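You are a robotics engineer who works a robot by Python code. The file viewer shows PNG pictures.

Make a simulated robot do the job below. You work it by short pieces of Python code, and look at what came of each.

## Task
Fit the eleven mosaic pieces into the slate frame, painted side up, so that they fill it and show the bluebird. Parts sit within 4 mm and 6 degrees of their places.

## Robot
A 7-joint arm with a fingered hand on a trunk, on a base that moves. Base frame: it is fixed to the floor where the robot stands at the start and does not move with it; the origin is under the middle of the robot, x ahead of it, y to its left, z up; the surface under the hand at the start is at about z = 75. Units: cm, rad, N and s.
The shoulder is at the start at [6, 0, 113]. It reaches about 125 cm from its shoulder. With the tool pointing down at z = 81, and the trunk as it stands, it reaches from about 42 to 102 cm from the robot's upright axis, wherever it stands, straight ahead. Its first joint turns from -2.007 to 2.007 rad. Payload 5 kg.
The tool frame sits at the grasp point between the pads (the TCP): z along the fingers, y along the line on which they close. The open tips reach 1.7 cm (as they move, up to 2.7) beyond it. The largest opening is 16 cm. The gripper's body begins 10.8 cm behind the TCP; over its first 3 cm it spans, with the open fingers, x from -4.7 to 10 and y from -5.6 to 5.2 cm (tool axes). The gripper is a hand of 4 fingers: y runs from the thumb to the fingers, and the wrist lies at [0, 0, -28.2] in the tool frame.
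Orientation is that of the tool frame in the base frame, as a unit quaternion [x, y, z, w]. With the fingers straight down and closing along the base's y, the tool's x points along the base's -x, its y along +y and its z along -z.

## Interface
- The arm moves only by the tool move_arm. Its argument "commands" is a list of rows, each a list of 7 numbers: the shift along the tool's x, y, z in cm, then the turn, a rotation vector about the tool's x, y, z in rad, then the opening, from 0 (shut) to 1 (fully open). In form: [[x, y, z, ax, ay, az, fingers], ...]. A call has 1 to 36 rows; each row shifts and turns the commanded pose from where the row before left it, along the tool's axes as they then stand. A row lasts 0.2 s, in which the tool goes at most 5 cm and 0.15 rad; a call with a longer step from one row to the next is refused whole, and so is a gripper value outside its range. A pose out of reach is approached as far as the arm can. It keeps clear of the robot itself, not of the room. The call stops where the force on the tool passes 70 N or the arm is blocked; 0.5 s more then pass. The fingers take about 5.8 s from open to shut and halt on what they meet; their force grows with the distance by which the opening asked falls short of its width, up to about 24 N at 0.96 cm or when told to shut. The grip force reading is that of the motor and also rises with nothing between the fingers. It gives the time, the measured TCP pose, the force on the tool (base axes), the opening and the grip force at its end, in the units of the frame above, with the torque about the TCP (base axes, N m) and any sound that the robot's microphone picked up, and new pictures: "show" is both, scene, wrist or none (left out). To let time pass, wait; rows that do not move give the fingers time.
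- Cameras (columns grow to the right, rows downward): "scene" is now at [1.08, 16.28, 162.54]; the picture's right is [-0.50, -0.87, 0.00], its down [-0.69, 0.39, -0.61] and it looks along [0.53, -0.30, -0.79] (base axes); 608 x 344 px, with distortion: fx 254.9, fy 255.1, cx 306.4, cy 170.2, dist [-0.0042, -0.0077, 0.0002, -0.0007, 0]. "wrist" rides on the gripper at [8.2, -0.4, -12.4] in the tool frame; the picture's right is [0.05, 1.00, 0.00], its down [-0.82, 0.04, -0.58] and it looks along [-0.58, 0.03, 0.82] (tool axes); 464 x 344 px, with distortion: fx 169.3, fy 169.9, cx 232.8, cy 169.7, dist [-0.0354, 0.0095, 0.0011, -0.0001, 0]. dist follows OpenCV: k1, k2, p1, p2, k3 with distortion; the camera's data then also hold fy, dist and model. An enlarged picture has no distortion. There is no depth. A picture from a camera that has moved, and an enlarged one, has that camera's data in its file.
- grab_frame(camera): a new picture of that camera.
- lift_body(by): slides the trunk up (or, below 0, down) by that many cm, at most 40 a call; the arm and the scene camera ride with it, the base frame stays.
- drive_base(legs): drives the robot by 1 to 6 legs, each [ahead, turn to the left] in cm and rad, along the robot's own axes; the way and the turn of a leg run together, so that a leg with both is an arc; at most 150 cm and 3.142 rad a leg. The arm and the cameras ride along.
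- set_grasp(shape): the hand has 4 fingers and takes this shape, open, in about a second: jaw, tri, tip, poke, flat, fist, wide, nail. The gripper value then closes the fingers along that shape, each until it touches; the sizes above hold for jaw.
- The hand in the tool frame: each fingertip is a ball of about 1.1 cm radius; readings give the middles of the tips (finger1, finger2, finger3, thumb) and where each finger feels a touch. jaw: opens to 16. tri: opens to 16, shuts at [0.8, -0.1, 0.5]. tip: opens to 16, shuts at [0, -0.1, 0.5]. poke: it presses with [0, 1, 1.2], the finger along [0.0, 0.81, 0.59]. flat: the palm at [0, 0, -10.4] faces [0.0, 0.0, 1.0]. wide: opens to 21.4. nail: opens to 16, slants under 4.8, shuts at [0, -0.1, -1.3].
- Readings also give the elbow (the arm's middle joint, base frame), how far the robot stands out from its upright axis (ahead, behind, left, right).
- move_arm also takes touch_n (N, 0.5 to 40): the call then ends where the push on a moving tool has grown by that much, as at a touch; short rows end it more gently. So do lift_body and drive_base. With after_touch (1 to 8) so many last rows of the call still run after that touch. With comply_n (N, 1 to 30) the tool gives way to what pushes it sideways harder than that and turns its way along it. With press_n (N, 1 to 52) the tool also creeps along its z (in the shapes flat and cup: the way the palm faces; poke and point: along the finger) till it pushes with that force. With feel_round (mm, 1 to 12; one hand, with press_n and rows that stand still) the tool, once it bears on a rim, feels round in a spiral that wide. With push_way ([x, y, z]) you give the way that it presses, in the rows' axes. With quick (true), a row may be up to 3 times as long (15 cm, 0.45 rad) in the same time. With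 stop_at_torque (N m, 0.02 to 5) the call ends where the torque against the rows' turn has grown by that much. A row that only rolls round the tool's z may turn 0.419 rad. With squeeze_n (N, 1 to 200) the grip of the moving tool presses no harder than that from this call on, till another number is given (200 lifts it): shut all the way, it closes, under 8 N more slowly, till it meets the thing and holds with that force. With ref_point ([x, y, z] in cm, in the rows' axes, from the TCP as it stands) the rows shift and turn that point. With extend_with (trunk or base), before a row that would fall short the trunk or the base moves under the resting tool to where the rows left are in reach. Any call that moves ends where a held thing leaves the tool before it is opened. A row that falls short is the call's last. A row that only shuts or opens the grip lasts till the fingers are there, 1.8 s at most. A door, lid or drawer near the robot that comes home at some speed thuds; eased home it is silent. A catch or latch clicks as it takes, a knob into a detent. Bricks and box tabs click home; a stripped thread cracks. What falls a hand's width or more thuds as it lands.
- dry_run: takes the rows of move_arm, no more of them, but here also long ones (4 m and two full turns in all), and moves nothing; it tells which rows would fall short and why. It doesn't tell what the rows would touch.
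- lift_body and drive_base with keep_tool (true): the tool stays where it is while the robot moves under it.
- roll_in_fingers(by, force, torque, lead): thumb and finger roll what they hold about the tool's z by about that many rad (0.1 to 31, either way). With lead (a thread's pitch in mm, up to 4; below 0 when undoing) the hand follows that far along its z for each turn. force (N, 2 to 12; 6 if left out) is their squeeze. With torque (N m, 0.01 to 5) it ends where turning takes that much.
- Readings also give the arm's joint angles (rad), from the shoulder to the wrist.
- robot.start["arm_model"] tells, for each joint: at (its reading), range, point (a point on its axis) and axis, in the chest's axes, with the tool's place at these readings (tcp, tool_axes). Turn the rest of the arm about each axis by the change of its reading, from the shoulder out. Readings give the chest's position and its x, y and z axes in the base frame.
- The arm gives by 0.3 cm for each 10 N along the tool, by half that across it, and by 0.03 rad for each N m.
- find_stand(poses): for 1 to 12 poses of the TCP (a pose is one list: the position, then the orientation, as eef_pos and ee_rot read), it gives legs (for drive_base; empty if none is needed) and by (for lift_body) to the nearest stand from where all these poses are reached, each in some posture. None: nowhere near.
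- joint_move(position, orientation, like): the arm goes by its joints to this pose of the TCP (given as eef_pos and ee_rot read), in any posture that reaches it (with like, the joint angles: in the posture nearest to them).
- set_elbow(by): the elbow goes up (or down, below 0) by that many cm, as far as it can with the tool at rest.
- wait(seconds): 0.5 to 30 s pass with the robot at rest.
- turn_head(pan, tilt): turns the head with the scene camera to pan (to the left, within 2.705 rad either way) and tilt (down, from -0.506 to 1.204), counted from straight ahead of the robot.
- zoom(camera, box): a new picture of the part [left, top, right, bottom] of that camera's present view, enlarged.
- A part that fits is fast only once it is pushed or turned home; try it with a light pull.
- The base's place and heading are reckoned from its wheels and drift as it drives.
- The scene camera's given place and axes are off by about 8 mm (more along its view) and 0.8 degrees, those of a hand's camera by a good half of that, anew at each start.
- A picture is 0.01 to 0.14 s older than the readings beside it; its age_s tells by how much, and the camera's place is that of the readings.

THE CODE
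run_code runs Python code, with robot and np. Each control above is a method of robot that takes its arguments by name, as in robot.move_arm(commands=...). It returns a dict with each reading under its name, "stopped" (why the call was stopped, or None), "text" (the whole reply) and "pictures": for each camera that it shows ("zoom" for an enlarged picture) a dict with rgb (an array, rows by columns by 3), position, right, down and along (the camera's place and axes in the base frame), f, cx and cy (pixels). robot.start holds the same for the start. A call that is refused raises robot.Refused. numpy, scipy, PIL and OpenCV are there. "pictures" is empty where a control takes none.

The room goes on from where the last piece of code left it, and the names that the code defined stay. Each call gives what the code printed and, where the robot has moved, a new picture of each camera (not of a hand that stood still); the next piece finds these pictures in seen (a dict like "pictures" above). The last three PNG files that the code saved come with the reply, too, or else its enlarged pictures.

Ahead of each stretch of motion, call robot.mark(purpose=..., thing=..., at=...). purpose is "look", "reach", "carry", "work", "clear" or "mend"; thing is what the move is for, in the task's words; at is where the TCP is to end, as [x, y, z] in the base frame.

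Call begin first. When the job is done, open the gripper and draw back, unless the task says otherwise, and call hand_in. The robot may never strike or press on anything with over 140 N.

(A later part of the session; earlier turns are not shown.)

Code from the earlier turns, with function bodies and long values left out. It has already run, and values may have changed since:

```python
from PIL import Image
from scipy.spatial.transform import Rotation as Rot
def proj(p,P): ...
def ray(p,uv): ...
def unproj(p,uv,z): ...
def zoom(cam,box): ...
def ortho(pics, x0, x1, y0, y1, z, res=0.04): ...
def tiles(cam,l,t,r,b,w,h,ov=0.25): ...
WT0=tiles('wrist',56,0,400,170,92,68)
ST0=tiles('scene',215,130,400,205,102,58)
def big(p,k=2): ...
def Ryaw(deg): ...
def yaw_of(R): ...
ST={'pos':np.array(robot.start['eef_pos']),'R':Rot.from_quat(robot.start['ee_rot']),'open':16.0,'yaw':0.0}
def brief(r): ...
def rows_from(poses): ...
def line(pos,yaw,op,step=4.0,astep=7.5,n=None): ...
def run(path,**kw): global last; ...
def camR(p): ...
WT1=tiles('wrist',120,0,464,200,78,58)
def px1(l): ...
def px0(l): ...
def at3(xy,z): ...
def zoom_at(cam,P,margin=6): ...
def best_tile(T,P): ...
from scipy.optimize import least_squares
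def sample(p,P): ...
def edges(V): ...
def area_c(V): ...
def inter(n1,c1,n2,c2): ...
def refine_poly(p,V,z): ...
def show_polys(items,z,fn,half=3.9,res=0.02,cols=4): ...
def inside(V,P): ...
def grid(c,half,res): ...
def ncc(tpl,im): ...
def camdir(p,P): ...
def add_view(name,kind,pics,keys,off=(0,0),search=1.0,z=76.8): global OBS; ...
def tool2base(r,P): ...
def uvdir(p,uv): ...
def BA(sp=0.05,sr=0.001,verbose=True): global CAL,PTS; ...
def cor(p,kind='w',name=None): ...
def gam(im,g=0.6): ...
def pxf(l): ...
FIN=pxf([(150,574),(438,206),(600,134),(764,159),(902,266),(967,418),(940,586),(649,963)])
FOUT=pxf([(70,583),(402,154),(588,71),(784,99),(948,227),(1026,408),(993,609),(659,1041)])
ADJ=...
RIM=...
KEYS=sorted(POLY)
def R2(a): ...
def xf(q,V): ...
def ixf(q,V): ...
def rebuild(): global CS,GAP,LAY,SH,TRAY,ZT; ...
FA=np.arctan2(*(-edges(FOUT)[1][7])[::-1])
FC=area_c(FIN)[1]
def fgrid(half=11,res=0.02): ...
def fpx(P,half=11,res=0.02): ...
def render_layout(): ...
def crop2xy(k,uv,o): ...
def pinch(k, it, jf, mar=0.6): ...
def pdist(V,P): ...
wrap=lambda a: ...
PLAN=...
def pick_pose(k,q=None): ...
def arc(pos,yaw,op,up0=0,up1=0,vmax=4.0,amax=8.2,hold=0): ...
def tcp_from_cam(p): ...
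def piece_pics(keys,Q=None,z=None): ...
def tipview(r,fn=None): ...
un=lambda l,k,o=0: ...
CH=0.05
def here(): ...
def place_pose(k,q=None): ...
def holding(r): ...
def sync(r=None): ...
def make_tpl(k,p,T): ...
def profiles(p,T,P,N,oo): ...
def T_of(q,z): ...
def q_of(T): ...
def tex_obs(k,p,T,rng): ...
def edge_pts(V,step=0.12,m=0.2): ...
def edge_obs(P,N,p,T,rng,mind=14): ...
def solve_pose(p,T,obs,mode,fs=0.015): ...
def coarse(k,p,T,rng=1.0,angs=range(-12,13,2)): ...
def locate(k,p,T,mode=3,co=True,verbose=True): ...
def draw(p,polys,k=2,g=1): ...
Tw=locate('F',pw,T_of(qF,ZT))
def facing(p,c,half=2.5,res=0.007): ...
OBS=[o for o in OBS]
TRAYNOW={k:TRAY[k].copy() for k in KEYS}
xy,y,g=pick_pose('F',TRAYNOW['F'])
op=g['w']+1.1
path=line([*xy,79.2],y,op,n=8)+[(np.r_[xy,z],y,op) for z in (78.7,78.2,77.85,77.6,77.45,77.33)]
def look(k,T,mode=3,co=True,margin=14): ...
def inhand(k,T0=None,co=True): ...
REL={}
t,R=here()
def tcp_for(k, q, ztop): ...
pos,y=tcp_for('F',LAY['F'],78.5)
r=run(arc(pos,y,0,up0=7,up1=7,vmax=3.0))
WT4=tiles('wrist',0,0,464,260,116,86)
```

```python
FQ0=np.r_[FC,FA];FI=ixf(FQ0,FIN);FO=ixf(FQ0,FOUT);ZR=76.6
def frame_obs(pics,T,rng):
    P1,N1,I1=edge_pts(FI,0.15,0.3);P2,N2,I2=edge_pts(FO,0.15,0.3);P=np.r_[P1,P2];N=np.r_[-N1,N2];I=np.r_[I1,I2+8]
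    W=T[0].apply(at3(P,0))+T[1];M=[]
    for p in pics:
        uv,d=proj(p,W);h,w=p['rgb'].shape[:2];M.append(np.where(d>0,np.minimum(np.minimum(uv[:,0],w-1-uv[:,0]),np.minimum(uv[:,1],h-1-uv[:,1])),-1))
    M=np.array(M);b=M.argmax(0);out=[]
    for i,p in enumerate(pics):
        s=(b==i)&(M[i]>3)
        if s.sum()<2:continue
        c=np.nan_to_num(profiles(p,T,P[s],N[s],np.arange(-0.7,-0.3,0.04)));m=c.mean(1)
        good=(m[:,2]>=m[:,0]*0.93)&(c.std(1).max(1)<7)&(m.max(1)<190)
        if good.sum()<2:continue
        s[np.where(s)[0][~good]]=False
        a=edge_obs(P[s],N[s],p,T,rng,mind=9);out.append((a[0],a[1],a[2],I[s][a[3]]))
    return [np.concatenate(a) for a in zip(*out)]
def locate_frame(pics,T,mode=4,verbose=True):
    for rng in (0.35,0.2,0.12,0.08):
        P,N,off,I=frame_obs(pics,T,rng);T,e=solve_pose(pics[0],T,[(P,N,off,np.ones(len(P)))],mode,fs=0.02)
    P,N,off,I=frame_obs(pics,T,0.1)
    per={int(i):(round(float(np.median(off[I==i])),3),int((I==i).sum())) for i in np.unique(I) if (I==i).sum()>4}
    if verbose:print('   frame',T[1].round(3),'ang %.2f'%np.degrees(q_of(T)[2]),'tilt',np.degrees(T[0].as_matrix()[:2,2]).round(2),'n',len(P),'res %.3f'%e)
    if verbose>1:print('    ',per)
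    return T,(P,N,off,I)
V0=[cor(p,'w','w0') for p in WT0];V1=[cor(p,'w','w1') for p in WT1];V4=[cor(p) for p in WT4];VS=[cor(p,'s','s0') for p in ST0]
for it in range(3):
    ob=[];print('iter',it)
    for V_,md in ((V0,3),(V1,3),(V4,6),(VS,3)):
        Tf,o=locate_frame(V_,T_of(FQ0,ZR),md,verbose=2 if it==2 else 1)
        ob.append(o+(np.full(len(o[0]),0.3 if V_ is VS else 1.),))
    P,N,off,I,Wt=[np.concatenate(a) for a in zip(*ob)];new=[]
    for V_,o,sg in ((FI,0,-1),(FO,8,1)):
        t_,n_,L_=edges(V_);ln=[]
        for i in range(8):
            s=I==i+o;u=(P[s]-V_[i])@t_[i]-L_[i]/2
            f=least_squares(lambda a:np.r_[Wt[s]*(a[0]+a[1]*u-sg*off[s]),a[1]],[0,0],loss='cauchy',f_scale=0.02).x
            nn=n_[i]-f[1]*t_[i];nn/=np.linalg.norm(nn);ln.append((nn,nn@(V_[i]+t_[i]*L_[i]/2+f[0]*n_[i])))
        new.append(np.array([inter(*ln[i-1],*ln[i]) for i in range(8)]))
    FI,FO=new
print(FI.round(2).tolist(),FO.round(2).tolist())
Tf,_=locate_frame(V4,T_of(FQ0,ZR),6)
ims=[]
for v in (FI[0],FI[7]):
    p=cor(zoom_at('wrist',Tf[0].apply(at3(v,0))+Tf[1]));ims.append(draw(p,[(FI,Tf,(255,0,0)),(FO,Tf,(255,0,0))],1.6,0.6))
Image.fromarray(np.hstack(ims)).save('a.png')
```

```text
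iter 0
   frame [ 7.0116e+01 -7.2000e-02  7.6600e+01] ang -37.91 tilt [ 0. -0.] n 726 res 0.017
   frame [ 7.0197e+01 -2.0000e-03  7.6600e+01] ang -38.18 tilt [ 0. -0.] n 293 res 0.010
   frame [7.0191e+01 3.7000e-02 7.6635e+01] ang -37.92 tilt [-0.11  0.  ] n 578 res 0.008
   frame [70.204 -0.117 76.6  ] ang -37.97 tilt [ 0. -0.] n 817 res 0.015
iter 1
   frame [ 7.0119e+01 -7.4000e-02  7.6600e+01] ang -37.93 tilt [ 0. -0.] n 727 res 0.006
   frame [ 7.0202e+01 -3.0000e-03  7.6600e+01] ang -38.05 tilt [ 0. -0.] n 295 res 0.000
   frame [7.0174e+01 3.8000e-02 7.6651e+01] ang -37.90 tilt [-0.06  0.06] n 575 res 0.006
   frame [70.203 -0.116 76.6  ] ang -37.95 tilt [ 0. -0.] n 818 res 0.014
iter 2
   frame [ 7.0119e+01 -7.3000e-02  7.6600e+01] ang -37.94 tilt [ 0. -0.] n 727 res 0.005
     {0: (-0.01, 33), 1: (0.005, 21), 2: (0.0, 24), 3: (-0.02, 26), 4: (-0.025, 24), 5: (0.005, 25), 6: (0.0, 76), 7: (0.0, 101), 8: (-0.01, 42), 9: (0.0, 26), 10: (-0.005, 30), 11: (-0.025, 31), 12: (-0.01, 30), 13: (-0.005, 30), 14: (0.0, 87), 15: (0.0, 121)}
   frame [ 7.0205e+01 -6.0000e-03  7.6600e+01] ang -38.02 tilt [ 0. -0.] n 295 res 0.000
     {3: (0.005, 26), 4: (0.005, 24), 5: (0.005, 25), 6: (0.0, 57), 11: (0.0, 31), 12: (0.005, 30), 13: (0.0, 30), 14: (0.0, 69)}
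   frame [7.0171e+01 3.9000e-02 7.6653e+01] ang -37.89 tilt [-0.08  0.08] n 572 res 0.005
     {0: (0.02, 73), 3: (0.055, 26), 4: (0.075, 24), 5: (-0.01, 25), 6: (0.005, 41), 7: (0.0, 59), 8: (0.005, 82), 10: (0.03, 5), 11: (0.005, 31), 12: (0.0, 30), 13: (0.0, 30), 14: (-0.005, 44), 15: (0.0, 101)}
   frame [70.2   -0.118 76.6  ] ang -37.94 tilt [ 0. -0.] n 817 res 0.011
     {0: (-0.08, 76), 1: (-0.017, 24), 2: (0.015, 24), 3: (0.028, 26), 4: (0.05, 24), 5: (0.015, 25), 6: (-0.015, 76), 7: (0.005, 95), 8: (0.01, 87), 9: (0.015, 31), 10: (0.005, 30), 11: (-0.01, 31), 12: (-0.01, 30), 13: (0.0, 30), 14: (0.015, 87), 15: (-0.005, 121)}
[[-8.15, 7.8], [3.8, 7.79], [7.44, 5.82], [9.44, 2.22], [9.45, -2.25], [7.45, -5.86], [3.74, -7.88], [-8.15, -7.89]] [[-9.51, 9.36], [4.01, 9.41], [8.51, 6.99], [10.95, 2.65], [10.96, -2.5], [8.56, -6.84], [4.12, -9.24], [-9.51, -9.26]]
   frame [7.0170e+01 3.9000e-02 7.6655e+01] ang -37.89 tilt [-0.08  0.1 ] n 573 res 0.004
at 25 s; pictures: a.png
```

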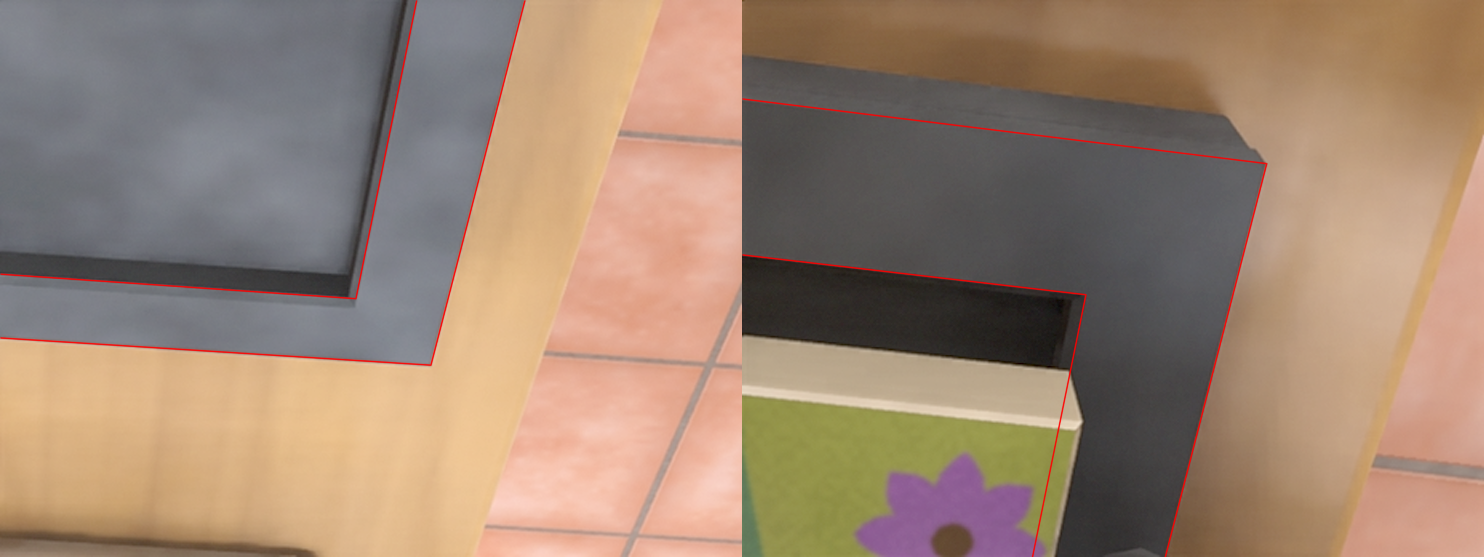

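```python
def offs(V,d):
    t,n,L=edges(V);return np.array([inter(n[i-1],n[i-1]@V[i-1]+d,n[i],n[i]@V[i]+d) for i in range(len(V))])
FW=offs(FO,-1.46);FI=offs(FO,-1.365);ZR=76.62
FIN=xf(FQ0,FW);FOUT=xf(FQ0,FO);rebuild()
_fo=frame_obs
def frame_obs(pics,T,rng):
    P,N,off,I=_fo(pics,T,rng);s=I>=8;return P[s],N[s],off[s],I[s]
def comp(a,b): return np.r_[xf(a,b[:2]),a[2]+b[2]]
def inv(a): return np.r_[ixf(a,[0,0]),-a[2]]
PL={}   # placed pieces, in the map where the frame is at FQ0
TH=1.22;ZP=ZR-0.5+TH
def gaps(k,q,others=None):
    others=PL if others is None else others
    V=xf(q,offs(SH[k],CH));ft,fn,fl=edges(FIN);out={}
    for a,i,j in RIM:
        if a==k: out['rim%d'%j]=((FIN[j]-V[[i,(i+1)%len(V)]])@fn[j])
    for a,i,b,j in ADJ+[(b,j,a,i) for a,i,b,j in ADJ]:
        if a==k and b in others:
            W=xf(others[b],offs(SH[b],CH));n=edges(W)[1][j];out[b]=(V[[i,(i+1)%len(V)]]-W[j])@n
    return out
def pg(k,q): print('   gaps',k,{a:b.round(2).tolist() for a,b in gaps(k,q).items()},'vs layout',ixf(np.r_[LAY[k][:2],FA],q[:2]).round(2),'%.1f deg'%wrap(np.degrees(q[2]-LAY[k][2])))
def see_frame():
    global M2V,DZ,VP
    full=cor(robot.grab_frame(camera='wrist')['pictures']['wrist'])
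    uv,d=proj(full,at3(edge_pts(FOUT,0.5,0)[0],ZR));s=(d>3)&(uv[:,0]>0)&(uv[:,0]<464)&(uv[:,1]>0)&(uv[:,1]<300);lo=np.clip(uv[s].min(0)-10,0,None);hi=np.minimum(uv[s].max(0)+10,[464,344])
    VP=[cor(p) for p in tiles('wrist',lo[0],lo[1],int(hi[0]),int(hi[1]),140,104,0.15)]
    Tf,_=locate_frame(VP,T_of(comp(M2V,FQ0) if np.abs(xf(M2V,FC)-FC).max()>0.25 else FQ0,ZR),4);M2V=comp(q_of(Tf),inv(FQ0));DZ=Tf[1][2]-ZR
M2V=np.zeros(3)
def held(k):
    see_frame();T,p=inhand(k,co=False);q=comp(inv(M2V),q_of(T));h=T[1][2]-DZ-TH-ZR;pg(k,q);print('   bottom over rim %.2f'%h);return q,h
def target(k,want,others=None):
    # want: {side: (gap, weight)}
    def res(q):
        g=gaps(k,q,others);return np.concatenate([(g[s]-v)*w for s,(v,w) in want.items()]+[0.02*(q-LAY[k])])
    q=least_squares(res,LAY[k]).x;return q
def shift_to(k,q,qt):
    dy=wrap(np.degrees(qt[2]-q[2]));y=ST['yaw']+dy;tr=REL[k][1]
    d=R2(M2V[2])@(qt[:2]-q[:2])-(Ryaw(y).apply(tr)-Ryaw(ST['yaw']).apply(tr))[:2];return d,y
q,h=held('F');qt=target('F',{'rim7':(0.06,1),'rim6':(0.04,1)})
d,y=shift_to('F',q,qt);print(d,y);p0=ST['pos'].copy()
r=run([(p0+[*d,-(h-0.12)*f],y,0) for f in (0.4,0.8,1)]);here();q,h=held('F');print(qt-q)
```

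```text
gaps [0.22462588 0.12232227] rms 0.013749964315653984 max 0.039869889484828336
A [ 68.86 -28.74] -> [65.89 -2.43] 70.4
B [ 63.77 -35.2 ] -> [76.26  2.  ] -154.4
C [ 58.81 -40.85] -> [72.63 -2.11] -74.1
D [ 54.37 -47.14] -> [66.04  3.58] 147.3
E [ 61.02 -22.53] -> [68.79 -5.79] 135.5
F [ 55.83 -29.62] -> [62.25 -0.33] 142.6
G [ 50.82 -35.4 ] -> [68.89  7.88] 110.5
H [ 52.08 -19.58] -> [70.28  1.36] 165.4
I [ 46.9 -28.3] -> [73.55 -6.58] 65.3
J [ 45.74 -41.83] -> [77.27 -2.77] 45.6
K [ 37.91 -35.63] -> [72.71  5.34] 20.7
   frame [7.0177e+01 2.6000e-02 7.6652e+01] ang -37.85 tilt [ 0. -0.] n 322 res 0.006
   F at [6.2377e+01 4.0000e-03 7.8470e+01] ang 142.66 tilt [ 0.2 -0.3] n 111/112,131 res 0.005
   in hand [ 0.085 -0.09   0.535] tilt(tool x,y) [ 0.1 -0.3]
   gaps F {'rim7': [0.0, 0.03], 'rim6': [0.43, 0.41]} vs layout [-0.06  0.35] -0.0 deg
   bottom over rim 0.60
[-0.19811479 -0.33039606] 56.506355094304865
cmd [61.9  -0.55 78.56] 56.51 0
t 26.3 pos [62.04, -0.41, 78.55] yaw 56.21 zax [-9.0e-04  1.8e-03 -1.0e+00] F [0.8, 0.2, 0.6] w 3.47 ff 4.1 stop None
   tips [[3.03, 10.48, -0.13], [-0.05, 2.66, 0.56], [-3.01, 10.48, -0.06], [0.01, -3.1, 0.45]] {'touch': [None, [0.16, 1.86, 0.76], None, [0.09, -2.01, 0.62]]}
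   cam-tcp [61.997 -0.348 78.574] err [0.096 0.2   0.012] yaw err -0.17 zax [-0.0004  0.0036]
   frame [ 7.0035e+01 -7.4000e-02  7.6702e+01] ang -37.92 tilt [ 0. -0.] n 319 res 0.001
   F at [62.027 -0.47  78.044] ang 142.56 tilt [ 0.3 -0.5] n 111/112,130 res 0.005
   in hand [ 0.087 -0.094  0.53 ] tilt(tool x,y) [ 0.1 -0.4]
   gaps F {'rim7': [0.07, 0.1], 'rim6': [-0.0, -0.01]} vs layout [ 0.01 -0.08] -0.0 deg
   bottom over rim 0.12
[0.00954981 0.05365304 0.00234198]
at 26 s; pictures: scene, wrist, 240_zoom.png, 241_zoom.png, 244_zoom.png
```

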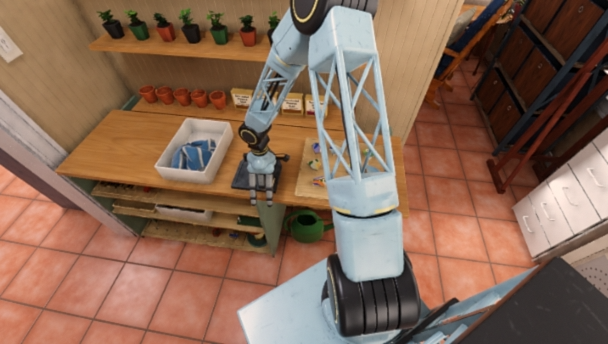

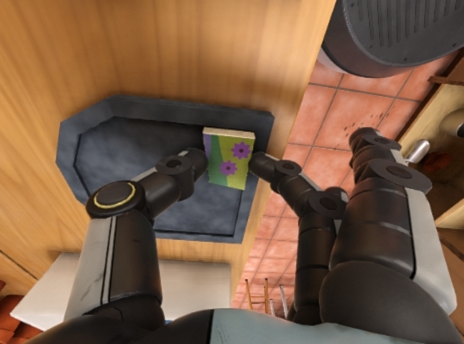

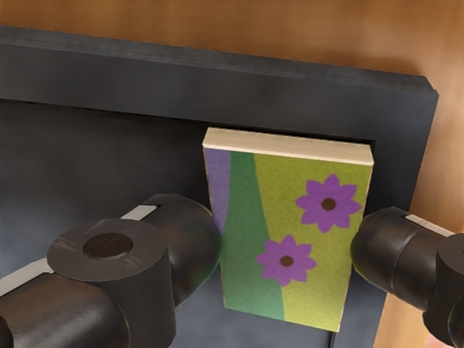

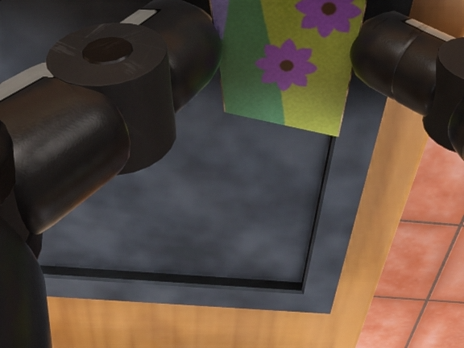

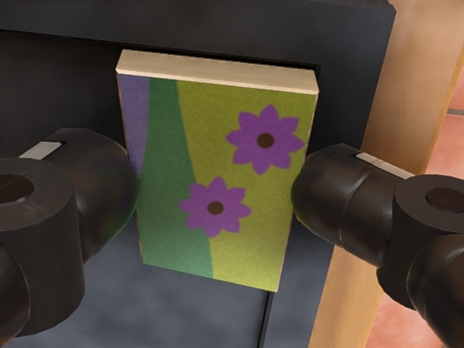

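```python
d,y=shift_to('F',q,qt);p0=ST['pos'].copy();p1=p0+[*d,-0.16];op=g['w']+0.9
r=run([(p1,y,0)]*2)
robot.mark(purpose='clear',thing='mosaic piece with purple flowers',at=list(p1+[0,0,2]))
r=run([(p1,y,op)]*2);here()
def solve_pose(p,T,obs,mode,fs=0.015,pri=0.01):
    P,N,off,W=[np.concatenate(a) for a in zip(*obs)];R,t=T
    rays=R.apply(at3(P+N*off[:,None],0))+t-p['position']
    def mk(x):
        x=np.r_[x,np.zeros(6-len(x))];return Rot.from_rotvec([x[4],x[5],x[2]])*R,t+[x[0],x[1],x[3]]
    def res(x):
        R2_,t2=mk(x);o=R2_.inv().apply(p['position']-t2);d=R2_.inv().apply(rays);X=o[:2]-d[:,:2]*(o[2]/d[:,2])[:,None]
        return ((X-P)*N).sum(1)
    x=np.zeros(mode)
    for sc in (4*fs,2*fs,fs,fs):
        e=res(x);w=W/np.sqrt(1+(e/sc)**2) if sc<4*fs else W
        x=least_squares(lambda x:np.r_[w*res(x),x*0.01,np.tile(mk(x)[0].as_matrix()[:2,2],25)*pri/5],x,loss='soft_l1',f_scale=sc).x
    e=res(x);return mk(x),np.median(np.abs(e))
FIX=(Rot.identity(),np.zeros(3))
def fix(p,F=None):
    R,t=F or FIX;q=dict(p);q['position']=R.apply(p['position'])+t
    for a in ('right','down','along'): q[a]=R.apply(p[a])
    return q
FNOW=FQ0.copy()
def see_frame():
    global FIX,VP,M2V,TF
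    full=cor(robot.grab_frame(camera='wrist')['pictures']['wrist'])
    uv,d=proj(full,at3(edge_pts(FOUT,0.5,0)[0],ZR));s=(d>3)&(uv[:,0]>0)&(uv[:,0]<464)&(uv[:,1]>0)&(uv[:,1]<300);lo=np.clip(uv[s].min(0)-10,0,None);hi=np.minimum(uv[s].max(0)+10,[464,344])
    VP=[cor(p) for p in tiles('wrist',lo[0],lo[1],int(hi[0]),int(hi[1]),140,104,0.15)];T=T_of(FNOW,ZR)
    for rng,md in ((0.4,4),(0.25,4),(0.14,6),(0.1,6)):
        P,N,off,I=frame_obs(VP,T,rng);T,e=solve_pose(VP[0],T,[(P,N,off,np.ones(len(P)))],md,fs=0.02,pri=30)
    print('   frame',T[1].round(2).tolist(),'ang %.2f'%np.degrees(q_of(T)[2]),'tilt',np.degrees(T[0].as_matrix()[:2,2]).round(2),'n',np.bincount(I-8,minlength=8),'res %.3f'%e)
    T0=T_of(FQ0,ZR);R=T0[0]*T[0].inv();FIX=(R,T0[1]-R.apply(T[1]));M2V=comp(q_of(T),inv(FQ0));TF=T
    VP=[fix(p) for p in VP]
def look_map(k,T,mode=6,co=True):
    p=fix(cor(zoom_at('wrist',FIX[0].inv().apply(T[0].apply(at3(SH[k],0))+T[1]-FIX[1]),margin=14)));return locate(k,p,T,mode,co),p
def held(k):
    see_frame();T,p=inhand(k,co=False);T=(FIX[0]*T[0],FIX[0].apply(T[1])+FIX[1]);b=T[1]+T[0].apply([0,0,-TH]);q=q_of((T[0],b));h=b[2]-ZR;pg(k,q);print('   bottom over rim %.2f'%h);return q,h
np.set_printoptions(suppress=True)
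see_frame();T,p=look_map('F',T_of(qt,ZP));pg('F',q_of(T));Image.fromarray(draw(p,[(SH['F'],T,(255,0,0))],2,0.7)).save('a.png')
```

```text
cmd [61.91 -0.49 78.4 ] 56.64 0
t 26.8 pos [62.06, -0.38, 78.52] yaw 56.21 zax [-9.0e-04  1.8e-03 -1.0e+00] F [-2.4, -0.5, 3.1] w 3.52 ff 3.9 stop None
   tips [[3.03, 10.48, -0.13], [-0.05, 2.66, 0.56], [-3.01, 10.48, -0.06], [0.01, -3.1, 0.45]] {'touch': [None, [0.1, 2.12, 1.12], None, [0.07, -1.99, 0.67]]}
cmd [61.91 -0.49 78.4 ] 56.64 4.635133975249291
t 28.4 pos [62.11, -0.31, 78.55] yaw 56.21 zax [-9.0e-04  1.8e-03 -1.0e+00] F [1.3, -0.2, 3.6] w 4.66 ff 0.1 stop None
   tips [[3.03, 10.48, -0.13], [-0.03, 3.26, 0.47], [-3.01, 10.48, -0.06], [-0.07, -3.6, 0.36]] {'touch': [None, [0.11, 3.21, 1.8], None, None]}
   cam-tcp [62.13  -0.276 78.413] err [0.219 0.219 0.011] yaw err -0.32 zax [-0.0012  0.0039]
   frame [70.13, -0.08, 76.61] ang -37.93 tilt [-0.    0.01] n [ 84   0   1  31  30  30  47 106] res 0.004
   F at [62.278 -0.425 77.494] ang 142.35 tilt [ 0.2 -0.1] n 112/112,140 res 0.005
   gaps F {'rim7': [0.14, 0.19], 'rim6': [0.01, 0.02]} vs layout [ 0.08 -0.06] -0.3 deg
at 28 s; pictures: scene, wrist, a.png
```

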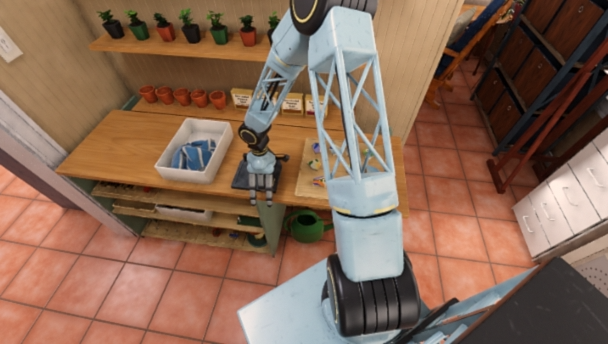

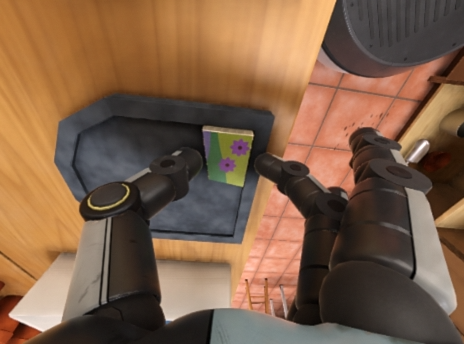

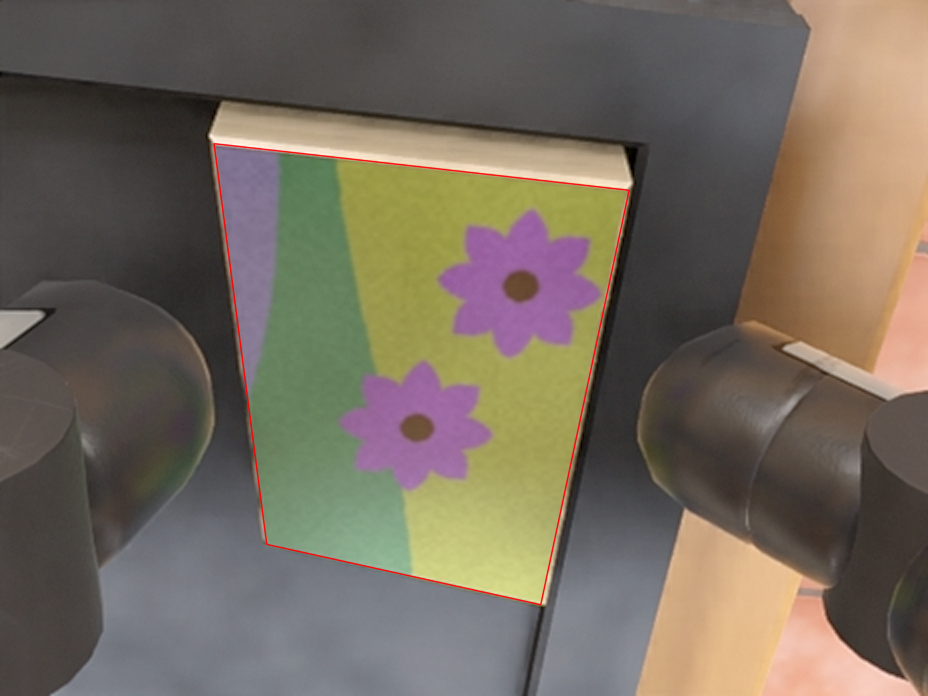

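```python
ZP=77.49
NAME={'F':'purple flowers','G':'red flowers','D':'white flower','A':'tail','E':'leaves and sun','I':'sun','J':'sky','B':'head','K':'branch','C':'wing','H':'belly'}
nm=lambda k:'mosaic piece (%s)'%NAME[k]
def true_tcp():
    t,R=tcp_from_cam(robot.grab_frame(camera='wrist')['pictures']['wrist']);return FIX[0].apply(t)+FIX[1],FIX[0]*R
def free_run(k,q,tip,u,dz):
    # how far the hand moves along u until that fingertip meets piece k
    t,R=true_tcp();w=ST['open'];c=np.array([0,w/2+1.03,0.6]) if tip==1 else np.array([0,-w/2-1.27,0.42]);rad=1.05 if tip==1 else 1.24
    c=t+R.apply(c)+[0,0,dz];v=max(c[2]-(ZP-0.04),0);re=np.sqrt(rad**2-v*v);V=xf(q,offs(SH[k],CH-0.01))
    for s in np.arange(0,3,0.01):
        if pdist(V,c[:2]+s*u)<=re:return s
def nudge(k,q,tip,u,dist,dz=0.14,over=0.07):
    s=free_run(k,q,tip,u,dz);p0=ST['pos']+[0,0,dz];u3=np.r_[u,0];e=s+dist+over;print('   nudge: free %.2f + %.2f'%(s,dist))
    robot.mark(purpose='work',thing=nm(k),at=list(p0+e*u3))
    return [(p0+f*u3,ST['yaw'],ST['open']) for f in (0.4*s,s,e,e)],p0+(e-0.25)*u3
def go_pick(k,start=None):
    xy,y,g=pick_pose(k,TRAYNOW[k]);op=g['w']+1.1
    robot.mark(purpose='reach',thing=nm(k),at=[*xy,77.5])
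    sv=dict(ST);p0=(ST['pos'] if start is None else start)
    pre=[(p0+[0,0,0.4],ST['yaw'],ST['open']),(p0+[0,0,1.5],ST['yaw'],ST['open'])];ST['pos']=pre[-1][0]
    path=arc([*xy,79.7],y,op,up0=5,up1=6,vmax=3.2);ST.update(sv)
    path=pre+[(a,b,ST['open']) for a,b,c in path[:2]]+path[2:]
    d=robot.dry_run(commands=rows_from([(p,Ryaw(y),o) for p,y,o in path]))['text']
    if not d.startswith('every row'): print(d);return None
    r=run(path);print('   joints',r['joint angles']);return r
def survey(k):
    # near view of piece k on the tray: pose, better outline and template
    T,p=look(k,T_of(TRAYNOW[k],ZT),4);q=q_of(T);V=refine_poly(p,xf(q,SH[k]),T[1][2]);Vl=ixf(q,V)
    t,n,L=edges(SH[k]);print('   outline change',[np.round([(Vl[i]-SH[k][i])@n[i],(Vl[(i+1)%len(V)]-SH[k][i])@n[i]],2).tolist() for i in range(len(V))])
    NEAR[k]=(p,T,Vl);Image.fromarray(draw(p,[(SH[k],T,(255,0,0)),(Vl,T,(0,0,255))],2.5)).save('a.png')
    t,R=here();xy,y,g=pick_pose(k,q);print('   to go',(xy-t[:2]).round(2),round(T[1][2]+0.55-t[2],2),round(wrap(y-yaw_of(R)),2))
    for c in ([3,11,0],[-3,11,0],[3,12.2,0],[-3,12.2,0]):
        P=xy+Ryaw(y).apply(c)[:2];o=min((pdist(xf(TRAYNOW[o],SH[o]),P),o) for o in TRAYNOW);print('   spare',c,np.round(o[0],1),o[1],end=';')
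    print();return np.r_[xy-t[:2],T[1][2]+0.55-t[2]],y,T
NEAR={}
qF=q_of(T);path,back=nudge('F',qF,3,edges(FIN)[1][7],0.165)
run(path);del TRAYNOW['F'];PL['F']=target('F',{'rim7':(0,1),'rim6':(0.02,1)})
go_pick('G',back);dp,y,T=survey('G')
```

```text
nudge: free 0.46 + 0.17
cmd [61.36 -0.07 78.54] 56.64 4.635133975249291
t 29.7 pos [61.63, 0.08, 78.45] yaw 56.72 zax [ 0.  0. -1.] F [0.4, -0.1, 0.6] w 4.62 ff 0.1 stop None
   tips [[2.87, 12.02, -1.03], [0.11, 3.41, 0.63], [-3.06, 11.72, -0.81], [-0.07, -3.6, 0.36]] {'touch': [None, None, None, [0.11, -2.63, 1.02]]}
cmd [ 50.86 -35.4   79.7 ] -56.98 5.303034150021231
t 34.1 pos [50.93, -35.13, 79.85] yaw -57.13 zax [ 0.0002  0.0045 -1.    ] F [-0.3, 0.2, -0.5] w 5.21 ff 0.0 stop None
   tips [[3.08, 12.31, -1.31], [0.07, 3.75, 0.51], [-2.99, 12.53, -1.56], [0.03, -3.93, 0.4]] {}
   joints [0.752, 0.696, 0.105, 2.047, -0.164, 0.408, -1.094]
   G at [ 50.874 -35.44   76.941] ang 0.04 tilt [0. 0.] n 118/118,136 res 0.003
   outline change [[0.03, 0.01], [0.01, 0.01], [-0.0, -0.0], [-0.0, -0.0]]
   cam-tcp [ 51.004 -35.216  79.705] err [0.148 0.183 0.005] yaw err -0.09 zax [-0.0007  0.0032]
   to go [-0.1  -0.23] -2.21 0.14
   spare [3, 11, 0] 2.5 E;   spare [-3, 11, 0] 0.5 B;   spare [3, 12.2, 0] 1.3 E;   spare [-3, 12.2, 0] 1.3 B;
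at 34 s; pictures: scene, wrist, a.png
```

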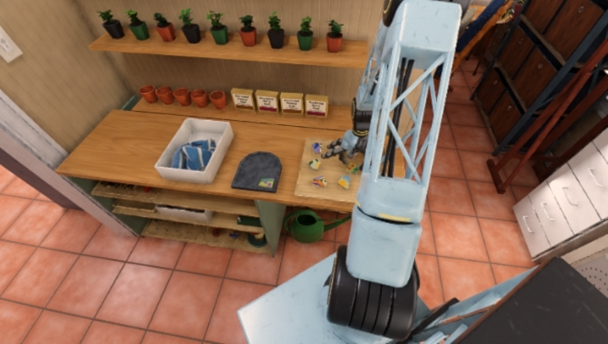

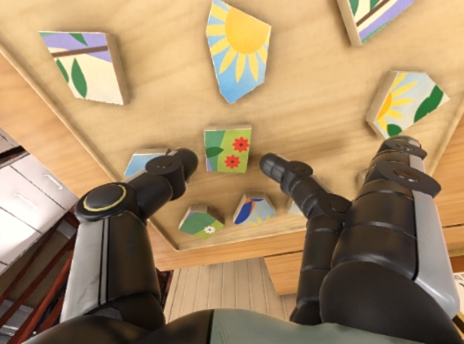

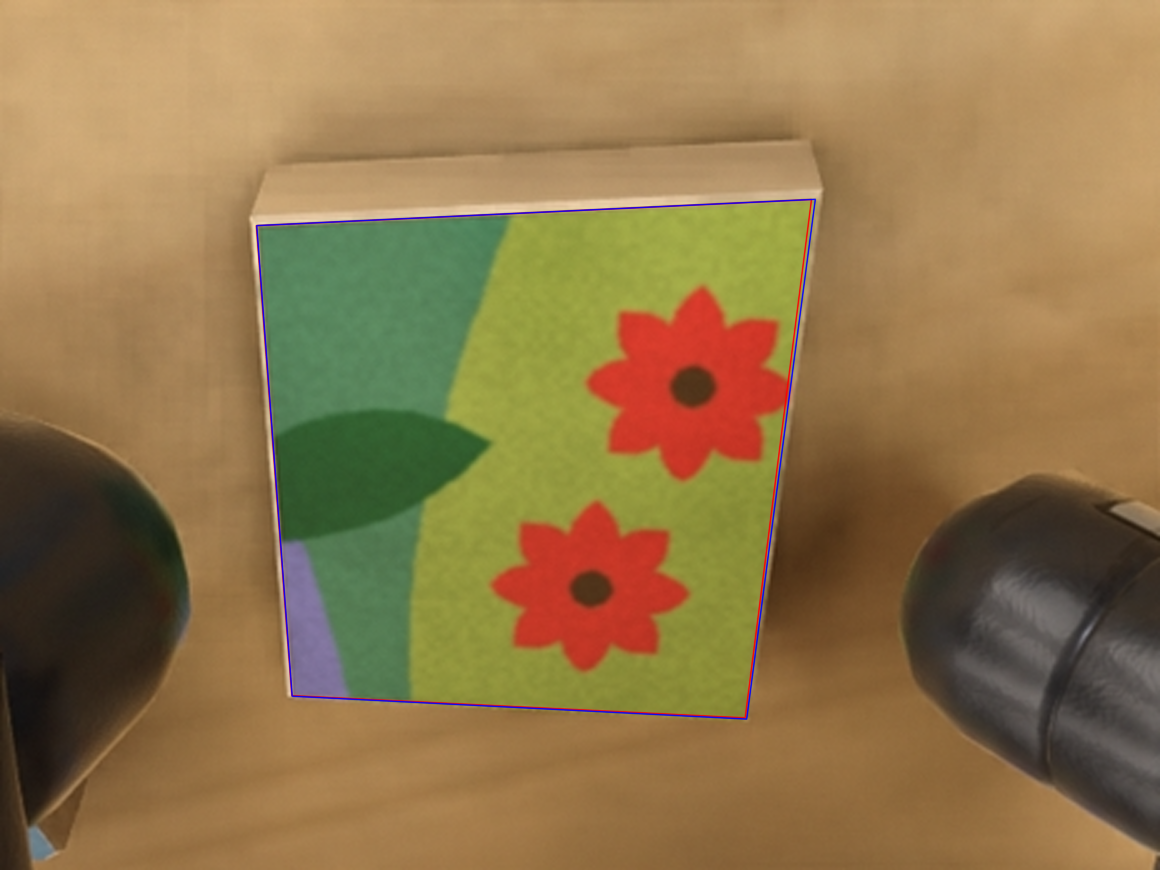

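```python
ST['pos']=ST['pos']+[0.13,0.18,0];ST['R']=Rot.from_rotvec([0.0018,0,0])*ST['R']
def relayout():
    global LAY,GAP
    ft,fn,fl=edges(FIN)
    def res(x):
        Q=dict(zip(KEYS,x[2:].reshape(-1,3)));W={k:xf(Q[k],SH[k]) for k in KEYS};o=[]
        for a,i,b,j in ADJ:
            t,n,L=edges(W[a]);pa=W[a][[i,(i+1)%len(W[a])]];pb=W[b][[(j+1)%len(W[b]),j]];w=1 if L[i]>1 else .2
            o+=list(w*((pb-pa)@n[i]-x[0]))+list(0.15*(pb-pa)@t[i])
        for a,i,j in RIM:
            pa=W[a][[i,(i+1)%len(W[a])]];o+=list((FIN[j]-pa)@fn[j]-x[1])
        return np.array(o)
    f=least_squares(res,np.r_[GAP,np.concatenate([LAY[k] for k in KEYS])]);LAY=dict(zip(KEYS,f.x[2:].reshape(-1,3).copy()));GAP=f.x[:2];print('   layout gaps',GAP.round(3),'rms %.3f'%f.fun.std())
def accept(k):
    p,T,Vl=NEAR[k];SH[k]=Vl;make_tpl(k,p,T);relayout()
def grab(k,dp,y,T):
    g=pinch(k,*PLAN[k][:2]);p1=ST['pos']+dp+[0,0,-0.06];op=ST['open']
    r=run(arc(p1,y,op,vmax=0.8))
    REL.pop(k,None);inhand(k,T)
    if REL[k][1][2]>0.6 and r['contact_force'][2]<2.5: p1=p1+[0,0,0.5-REL[k][1][2]]
    elif REL[k][1][2]>0.66: print('too high');return False
    r=run([(p1,y,g['w']-1.3)]*3,squeeze_n=4);print(r.get('mean force'));inhand(k,co=False)
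    return holding(r) and REL[k][1][2]<0.62 and r['finger_force']>2.5
def carry(k,qt,h=0.6):
    pos,y=tcp_for(k,qt,ZR+h+TH);op=ST['open']
    robot.mark(purpose='carry',thing=nm(k),at=list(pos-[0,0,0.6]))
    sv=dict(ST);p0=ST['pos'];pre=[(p0+[0,0,z],ST['yaw'],op) for z in (0.3,1.0,1.9)];ST['pos']=pre[-1][0]
    path=pre+arc(pos,y,op,up0=4,up1=6,vmax=3.2);ST.update(sv)
    d=robot.dry_run(commands=rows_from([(p,Ryaw(y),o) for p,y,o in path]))['text']
    if not d.startswith('every row'): print(d);return False
    r=run(path);print('   joints',r['joint angles'])
    if holding(r) and not r['stopped']: TRAYNOW.pop(k,None);return True
    return False
accept('G')
if grab('G',dp,y,T):
    qt=target('G',{'rim7':(0.03,1),'rim0':(0.04,1)})
    if carry('G',qt): q,h=held('G');T,p=look_map('F',T_of(PL['F'],ZP));pg('F',q_of(T))
Image.fromarray(big(zoom('wrist',[110,60,350,238]),2)).save('a.png')
```

```text
layout gaps [0.223 0.122] rms 0.013
cmd [ 50.89 -35.45  77.43] -56.94 5.303034150021231
t 35.1 pos [51.02, -35.47, 77.54] yaw -57.13 zax [-0.0008  0.0027 -1.    ] F [-0.3, -0.3, 3.4] w 5.24 ff 0.0 stop None
   tips [[3.08, 12.31, -1.31], [0.07, 3.75, 0.51], [-2.99, 12.53, -1.56], [0.03, -3.93, 0.4]] {'touch': [None, [-0.35, 3.6, 1.89], None, [-0.34, -4.31, 1.9]]}
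   G at [ 50.803 -35.304  76.915] ang 0.01 tilt [ 0.1 -0. ] n 118/118,136 res 0.001
   in hand [ 0.116 -0.086  0.537] tilt(tool x,y) [0.2 0.1]
cmd [ 50.89 -35.45  77.43] -56.94 2.92182828298822
t 36.7 pos [51.04, -35.47, 77.53] yaw -56.97 zax [ 0.  0. -1.] F [-0.4, -0.5, 3.2] w 4.05 ff 4.3 stop None
   tips [[3.04, 10.94, -0.23], [-0.02, 2.95, 0.62], [-2.9, 11.0, -0.32], [0.0, -3.28, 0.43]] {'touch': [None, [-0.03, 2.0, 0.52], [-3.27, 10.62, 0.63], [0.02, -2.95, 1.18]]}
[-0.77, -0.26, 3.25]
   G at [ 50.806 -35.295  76.906] ang 0.06 tilt [0.1 0. ] n 118/118,127 res 0.001
   in hand [ 0.129 -0.1    0.522] tilt(tool x,y) [0.  0.1]
cmd [68.9   8.09 78.96] 53.42 2.92182828298822
t 41.4 pos [69.29, 8.11, 78.89] yaw 53.49 zax [ 0.  0. -1.] F [0.8, 0.6, 0.7] w 3.98 ff 3.6 stop None
   tips [[2.98, 10.58, -0.07], [0.05, 2.93, 0.53], [-3.0, 10.76, -0.19], [0.0, -3.28, 0.43]] {'touch': [None, [0.0, 2.14, 0.62], None, [0.08, -2.17, 0.61]]}
   joints [0.248, 0.845, 0.492, 1.871, -0.679, 0.599, -1.82]
   frame [70.05, -0.11, 76.85] ang -37.90 tilt [-0.03  0.  ] n [10 31 30 22  0  0  0 75] res 0.001
   G at [69.18   7.996 78.542] ang 110.53 tilt [-0.4  0.1] n 118/118,124 res 0.003
   in hand [ 0.134 -0.063  0.523] tilt(tool x,y) [0.2 0.4]
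   gaps G {'rim7': [0.27, 0.25], 'rim0': [-0.37, -0.37]} vs layout [0.19 0.47] -0.0 deg
   bottom over rim 0.47
   F at [63.22   0.309 79.936] ang 119.62 tilt [44.4 -1.9] n 5/112,25 res 0.009
   gaps F {'rim7': [-0.41, 1.8], 'rim6': [0.48, 2.12]} vs layout [0.38 1.1 ] -23.0 deg
at 41 s; pictures: scene, wrist, a.png
```

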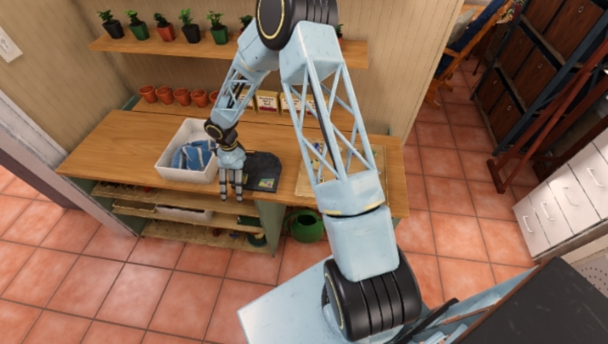

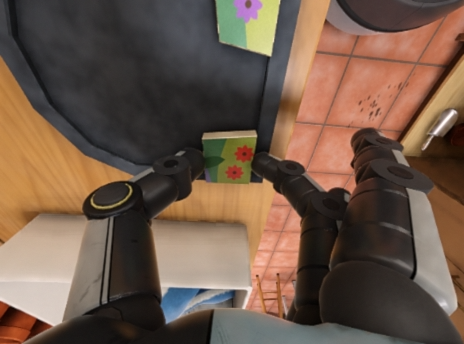

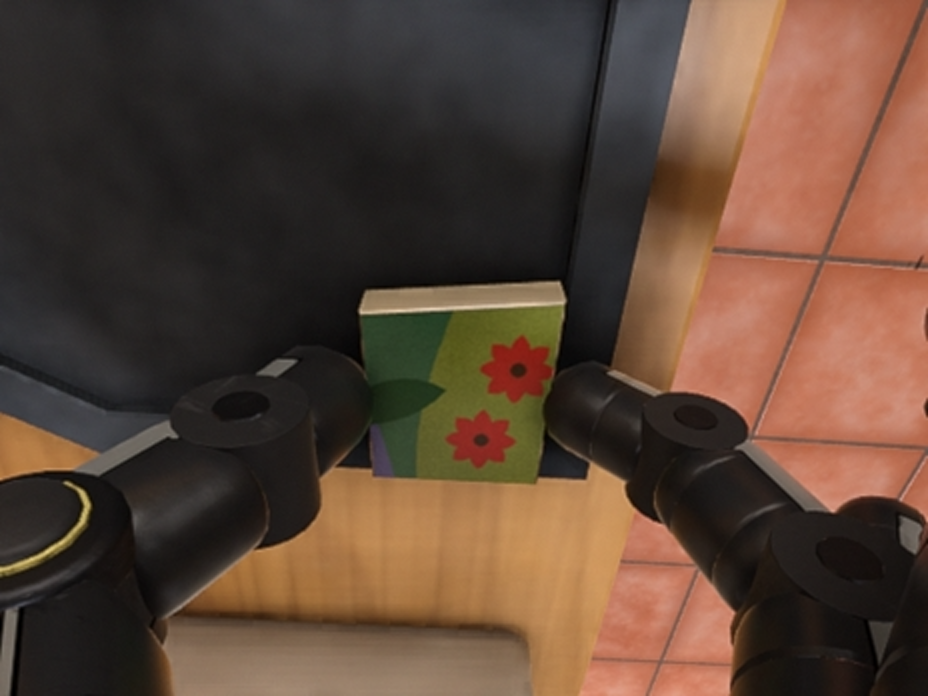

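```python
T,p=look_map('F',T_of(PL['F'],ZP),4,co=False);pg('F',q_of(T))
def overlay(box,fn,extra=[],k=2.5):
    p=fix(cor(zoom('wrist',box)));T0=T_of(FQ0,ZR)
    polys=[(FO,T0,(255,0,0)),(FI,T0,(255,0,0))]+[(SH[a],T_of(PL[a],ZP),(0,255,255)) for a in PL]+extra
    Image.fromarray(draw(p,polys,k,0.6)).save(fn)
overlay([170,120,300,216],'a.png');overlay([0,0,340,252],'b.png')
```

```text
F at [62.237 -0.28  77.915] ang 142.69 tilt [0. 0.] n 31/112,62 res 0.006
   gaps F {'rim7': [0.03, 0.05], 'rim6': [0.12, 0.1]} vs layout [-0.04  0.03] 0.0 deg
at 41 s; pictures: a.png, b.png
```

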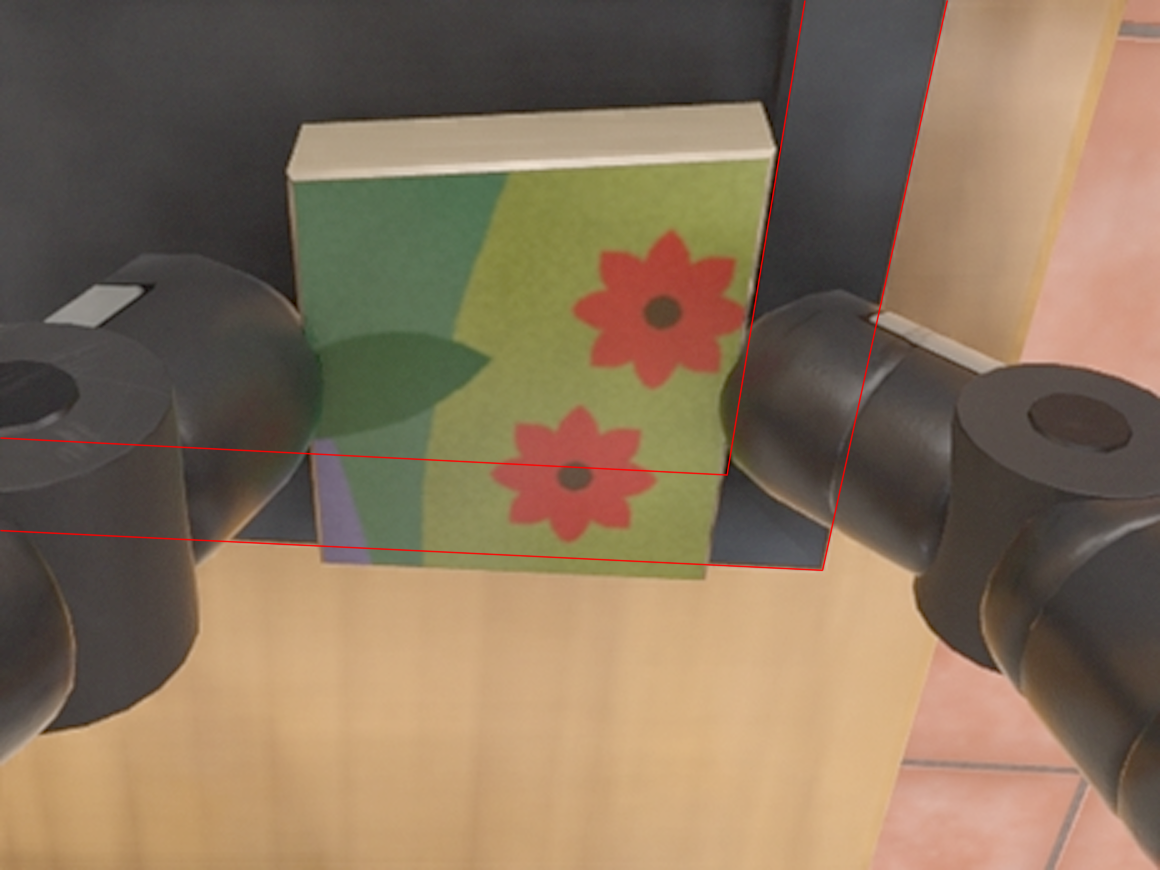

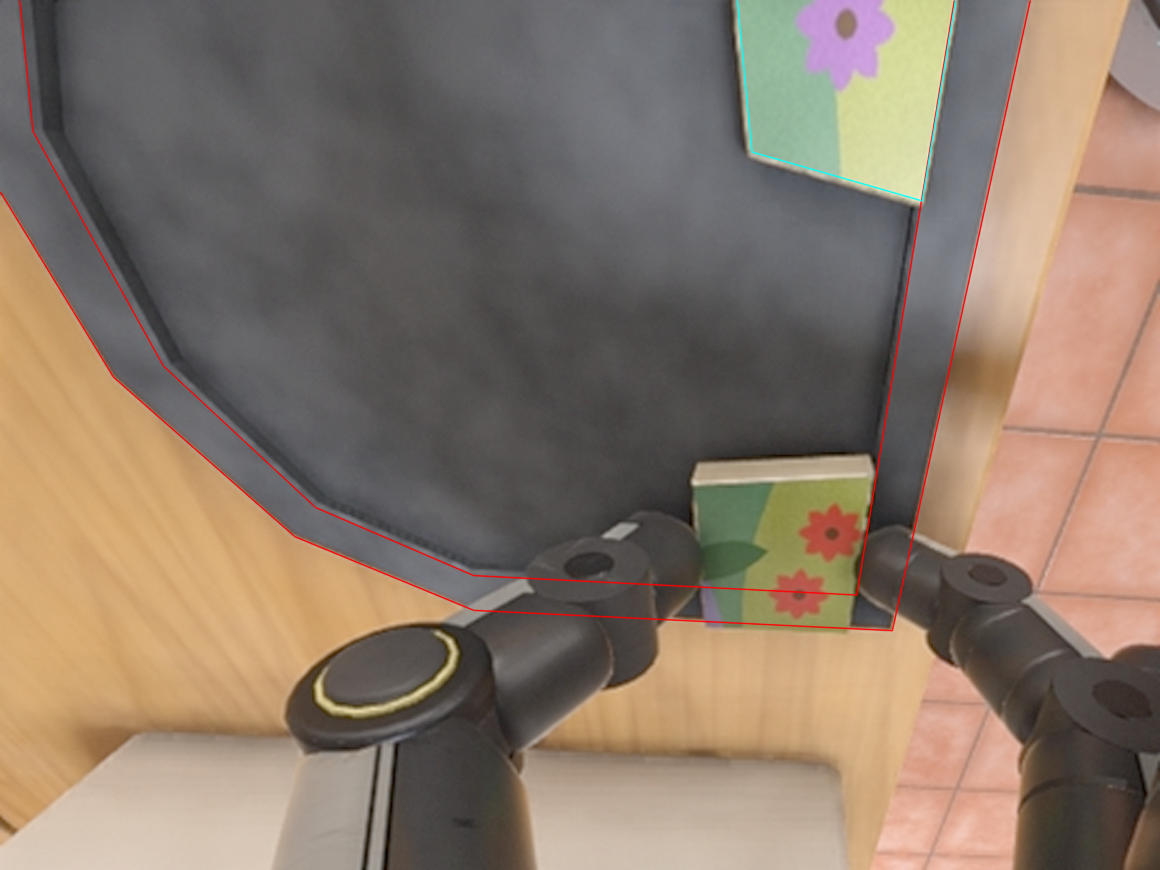

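```python
def lower(k,q,h,qt,h1):
    d,y=shift_to(k,q,qt);p0=ST['pos'].copy();op=ST['open'];print('   shift',d.round(2))
    r=run([(p0+[*d,-(h-h1)*f],y,op) for f in (0.3,0.75,1)]);q,h=held(k);print('   left over',ixf(np.r_[qt[:2],FA],q[:2]).round(2),'%.1f deg'%np.degrees(q[2]-qt[2]));return q,h
q,h=lower('G',q,h,qt,0.08)
```

```text
shift [-0.44 -0.18]
cmd [68.46  7.9  78.57] 53.3 2.92182828298822
t 42.5 pos [68.7, 7.9, 78.43] yaw 53.34 zax [ 0.  0. -1.] F [0.0, -0.4, 3.8] w 4.0 ff 4.2 stop None
   tips [[2.98, 10.58, -0.07], [0.05, 2.87, 0.67], [-3.0, 10.76, -0.19], [0.0, -3.28, 0.43]] {'touch': [None, [-0.02, 2.4, 1.27], None, [-0.02, -2.2, 0.53]]}
   frame [70.07, 0.01, 76.64] ang -37.86 tilt [-0.02 -0.01] n [16 28 30 20  0  0  0 77] res 0.000
   G at [68.679  7.765 78.   ] ang 110.47 tilt [-0.2 -0.4] n 118/118,124 res 0.003
   in hand [ 0.131 -0.074  0.514] tilt(tool x,y) [0.3 0.1]
   gaps G {'rim7': [0.07, 0.06], 'rim0': [0.21, 0.22]} vs layout [-0.   -0.12] -0.1 deg
   bottom over rim 0.15
   left over [ 0.03 -0.17] 0.0 deg
at 43 s; pictures: scene, wrist, 305_zoom.png, 306_zoom.png, 309_zoom.png
```

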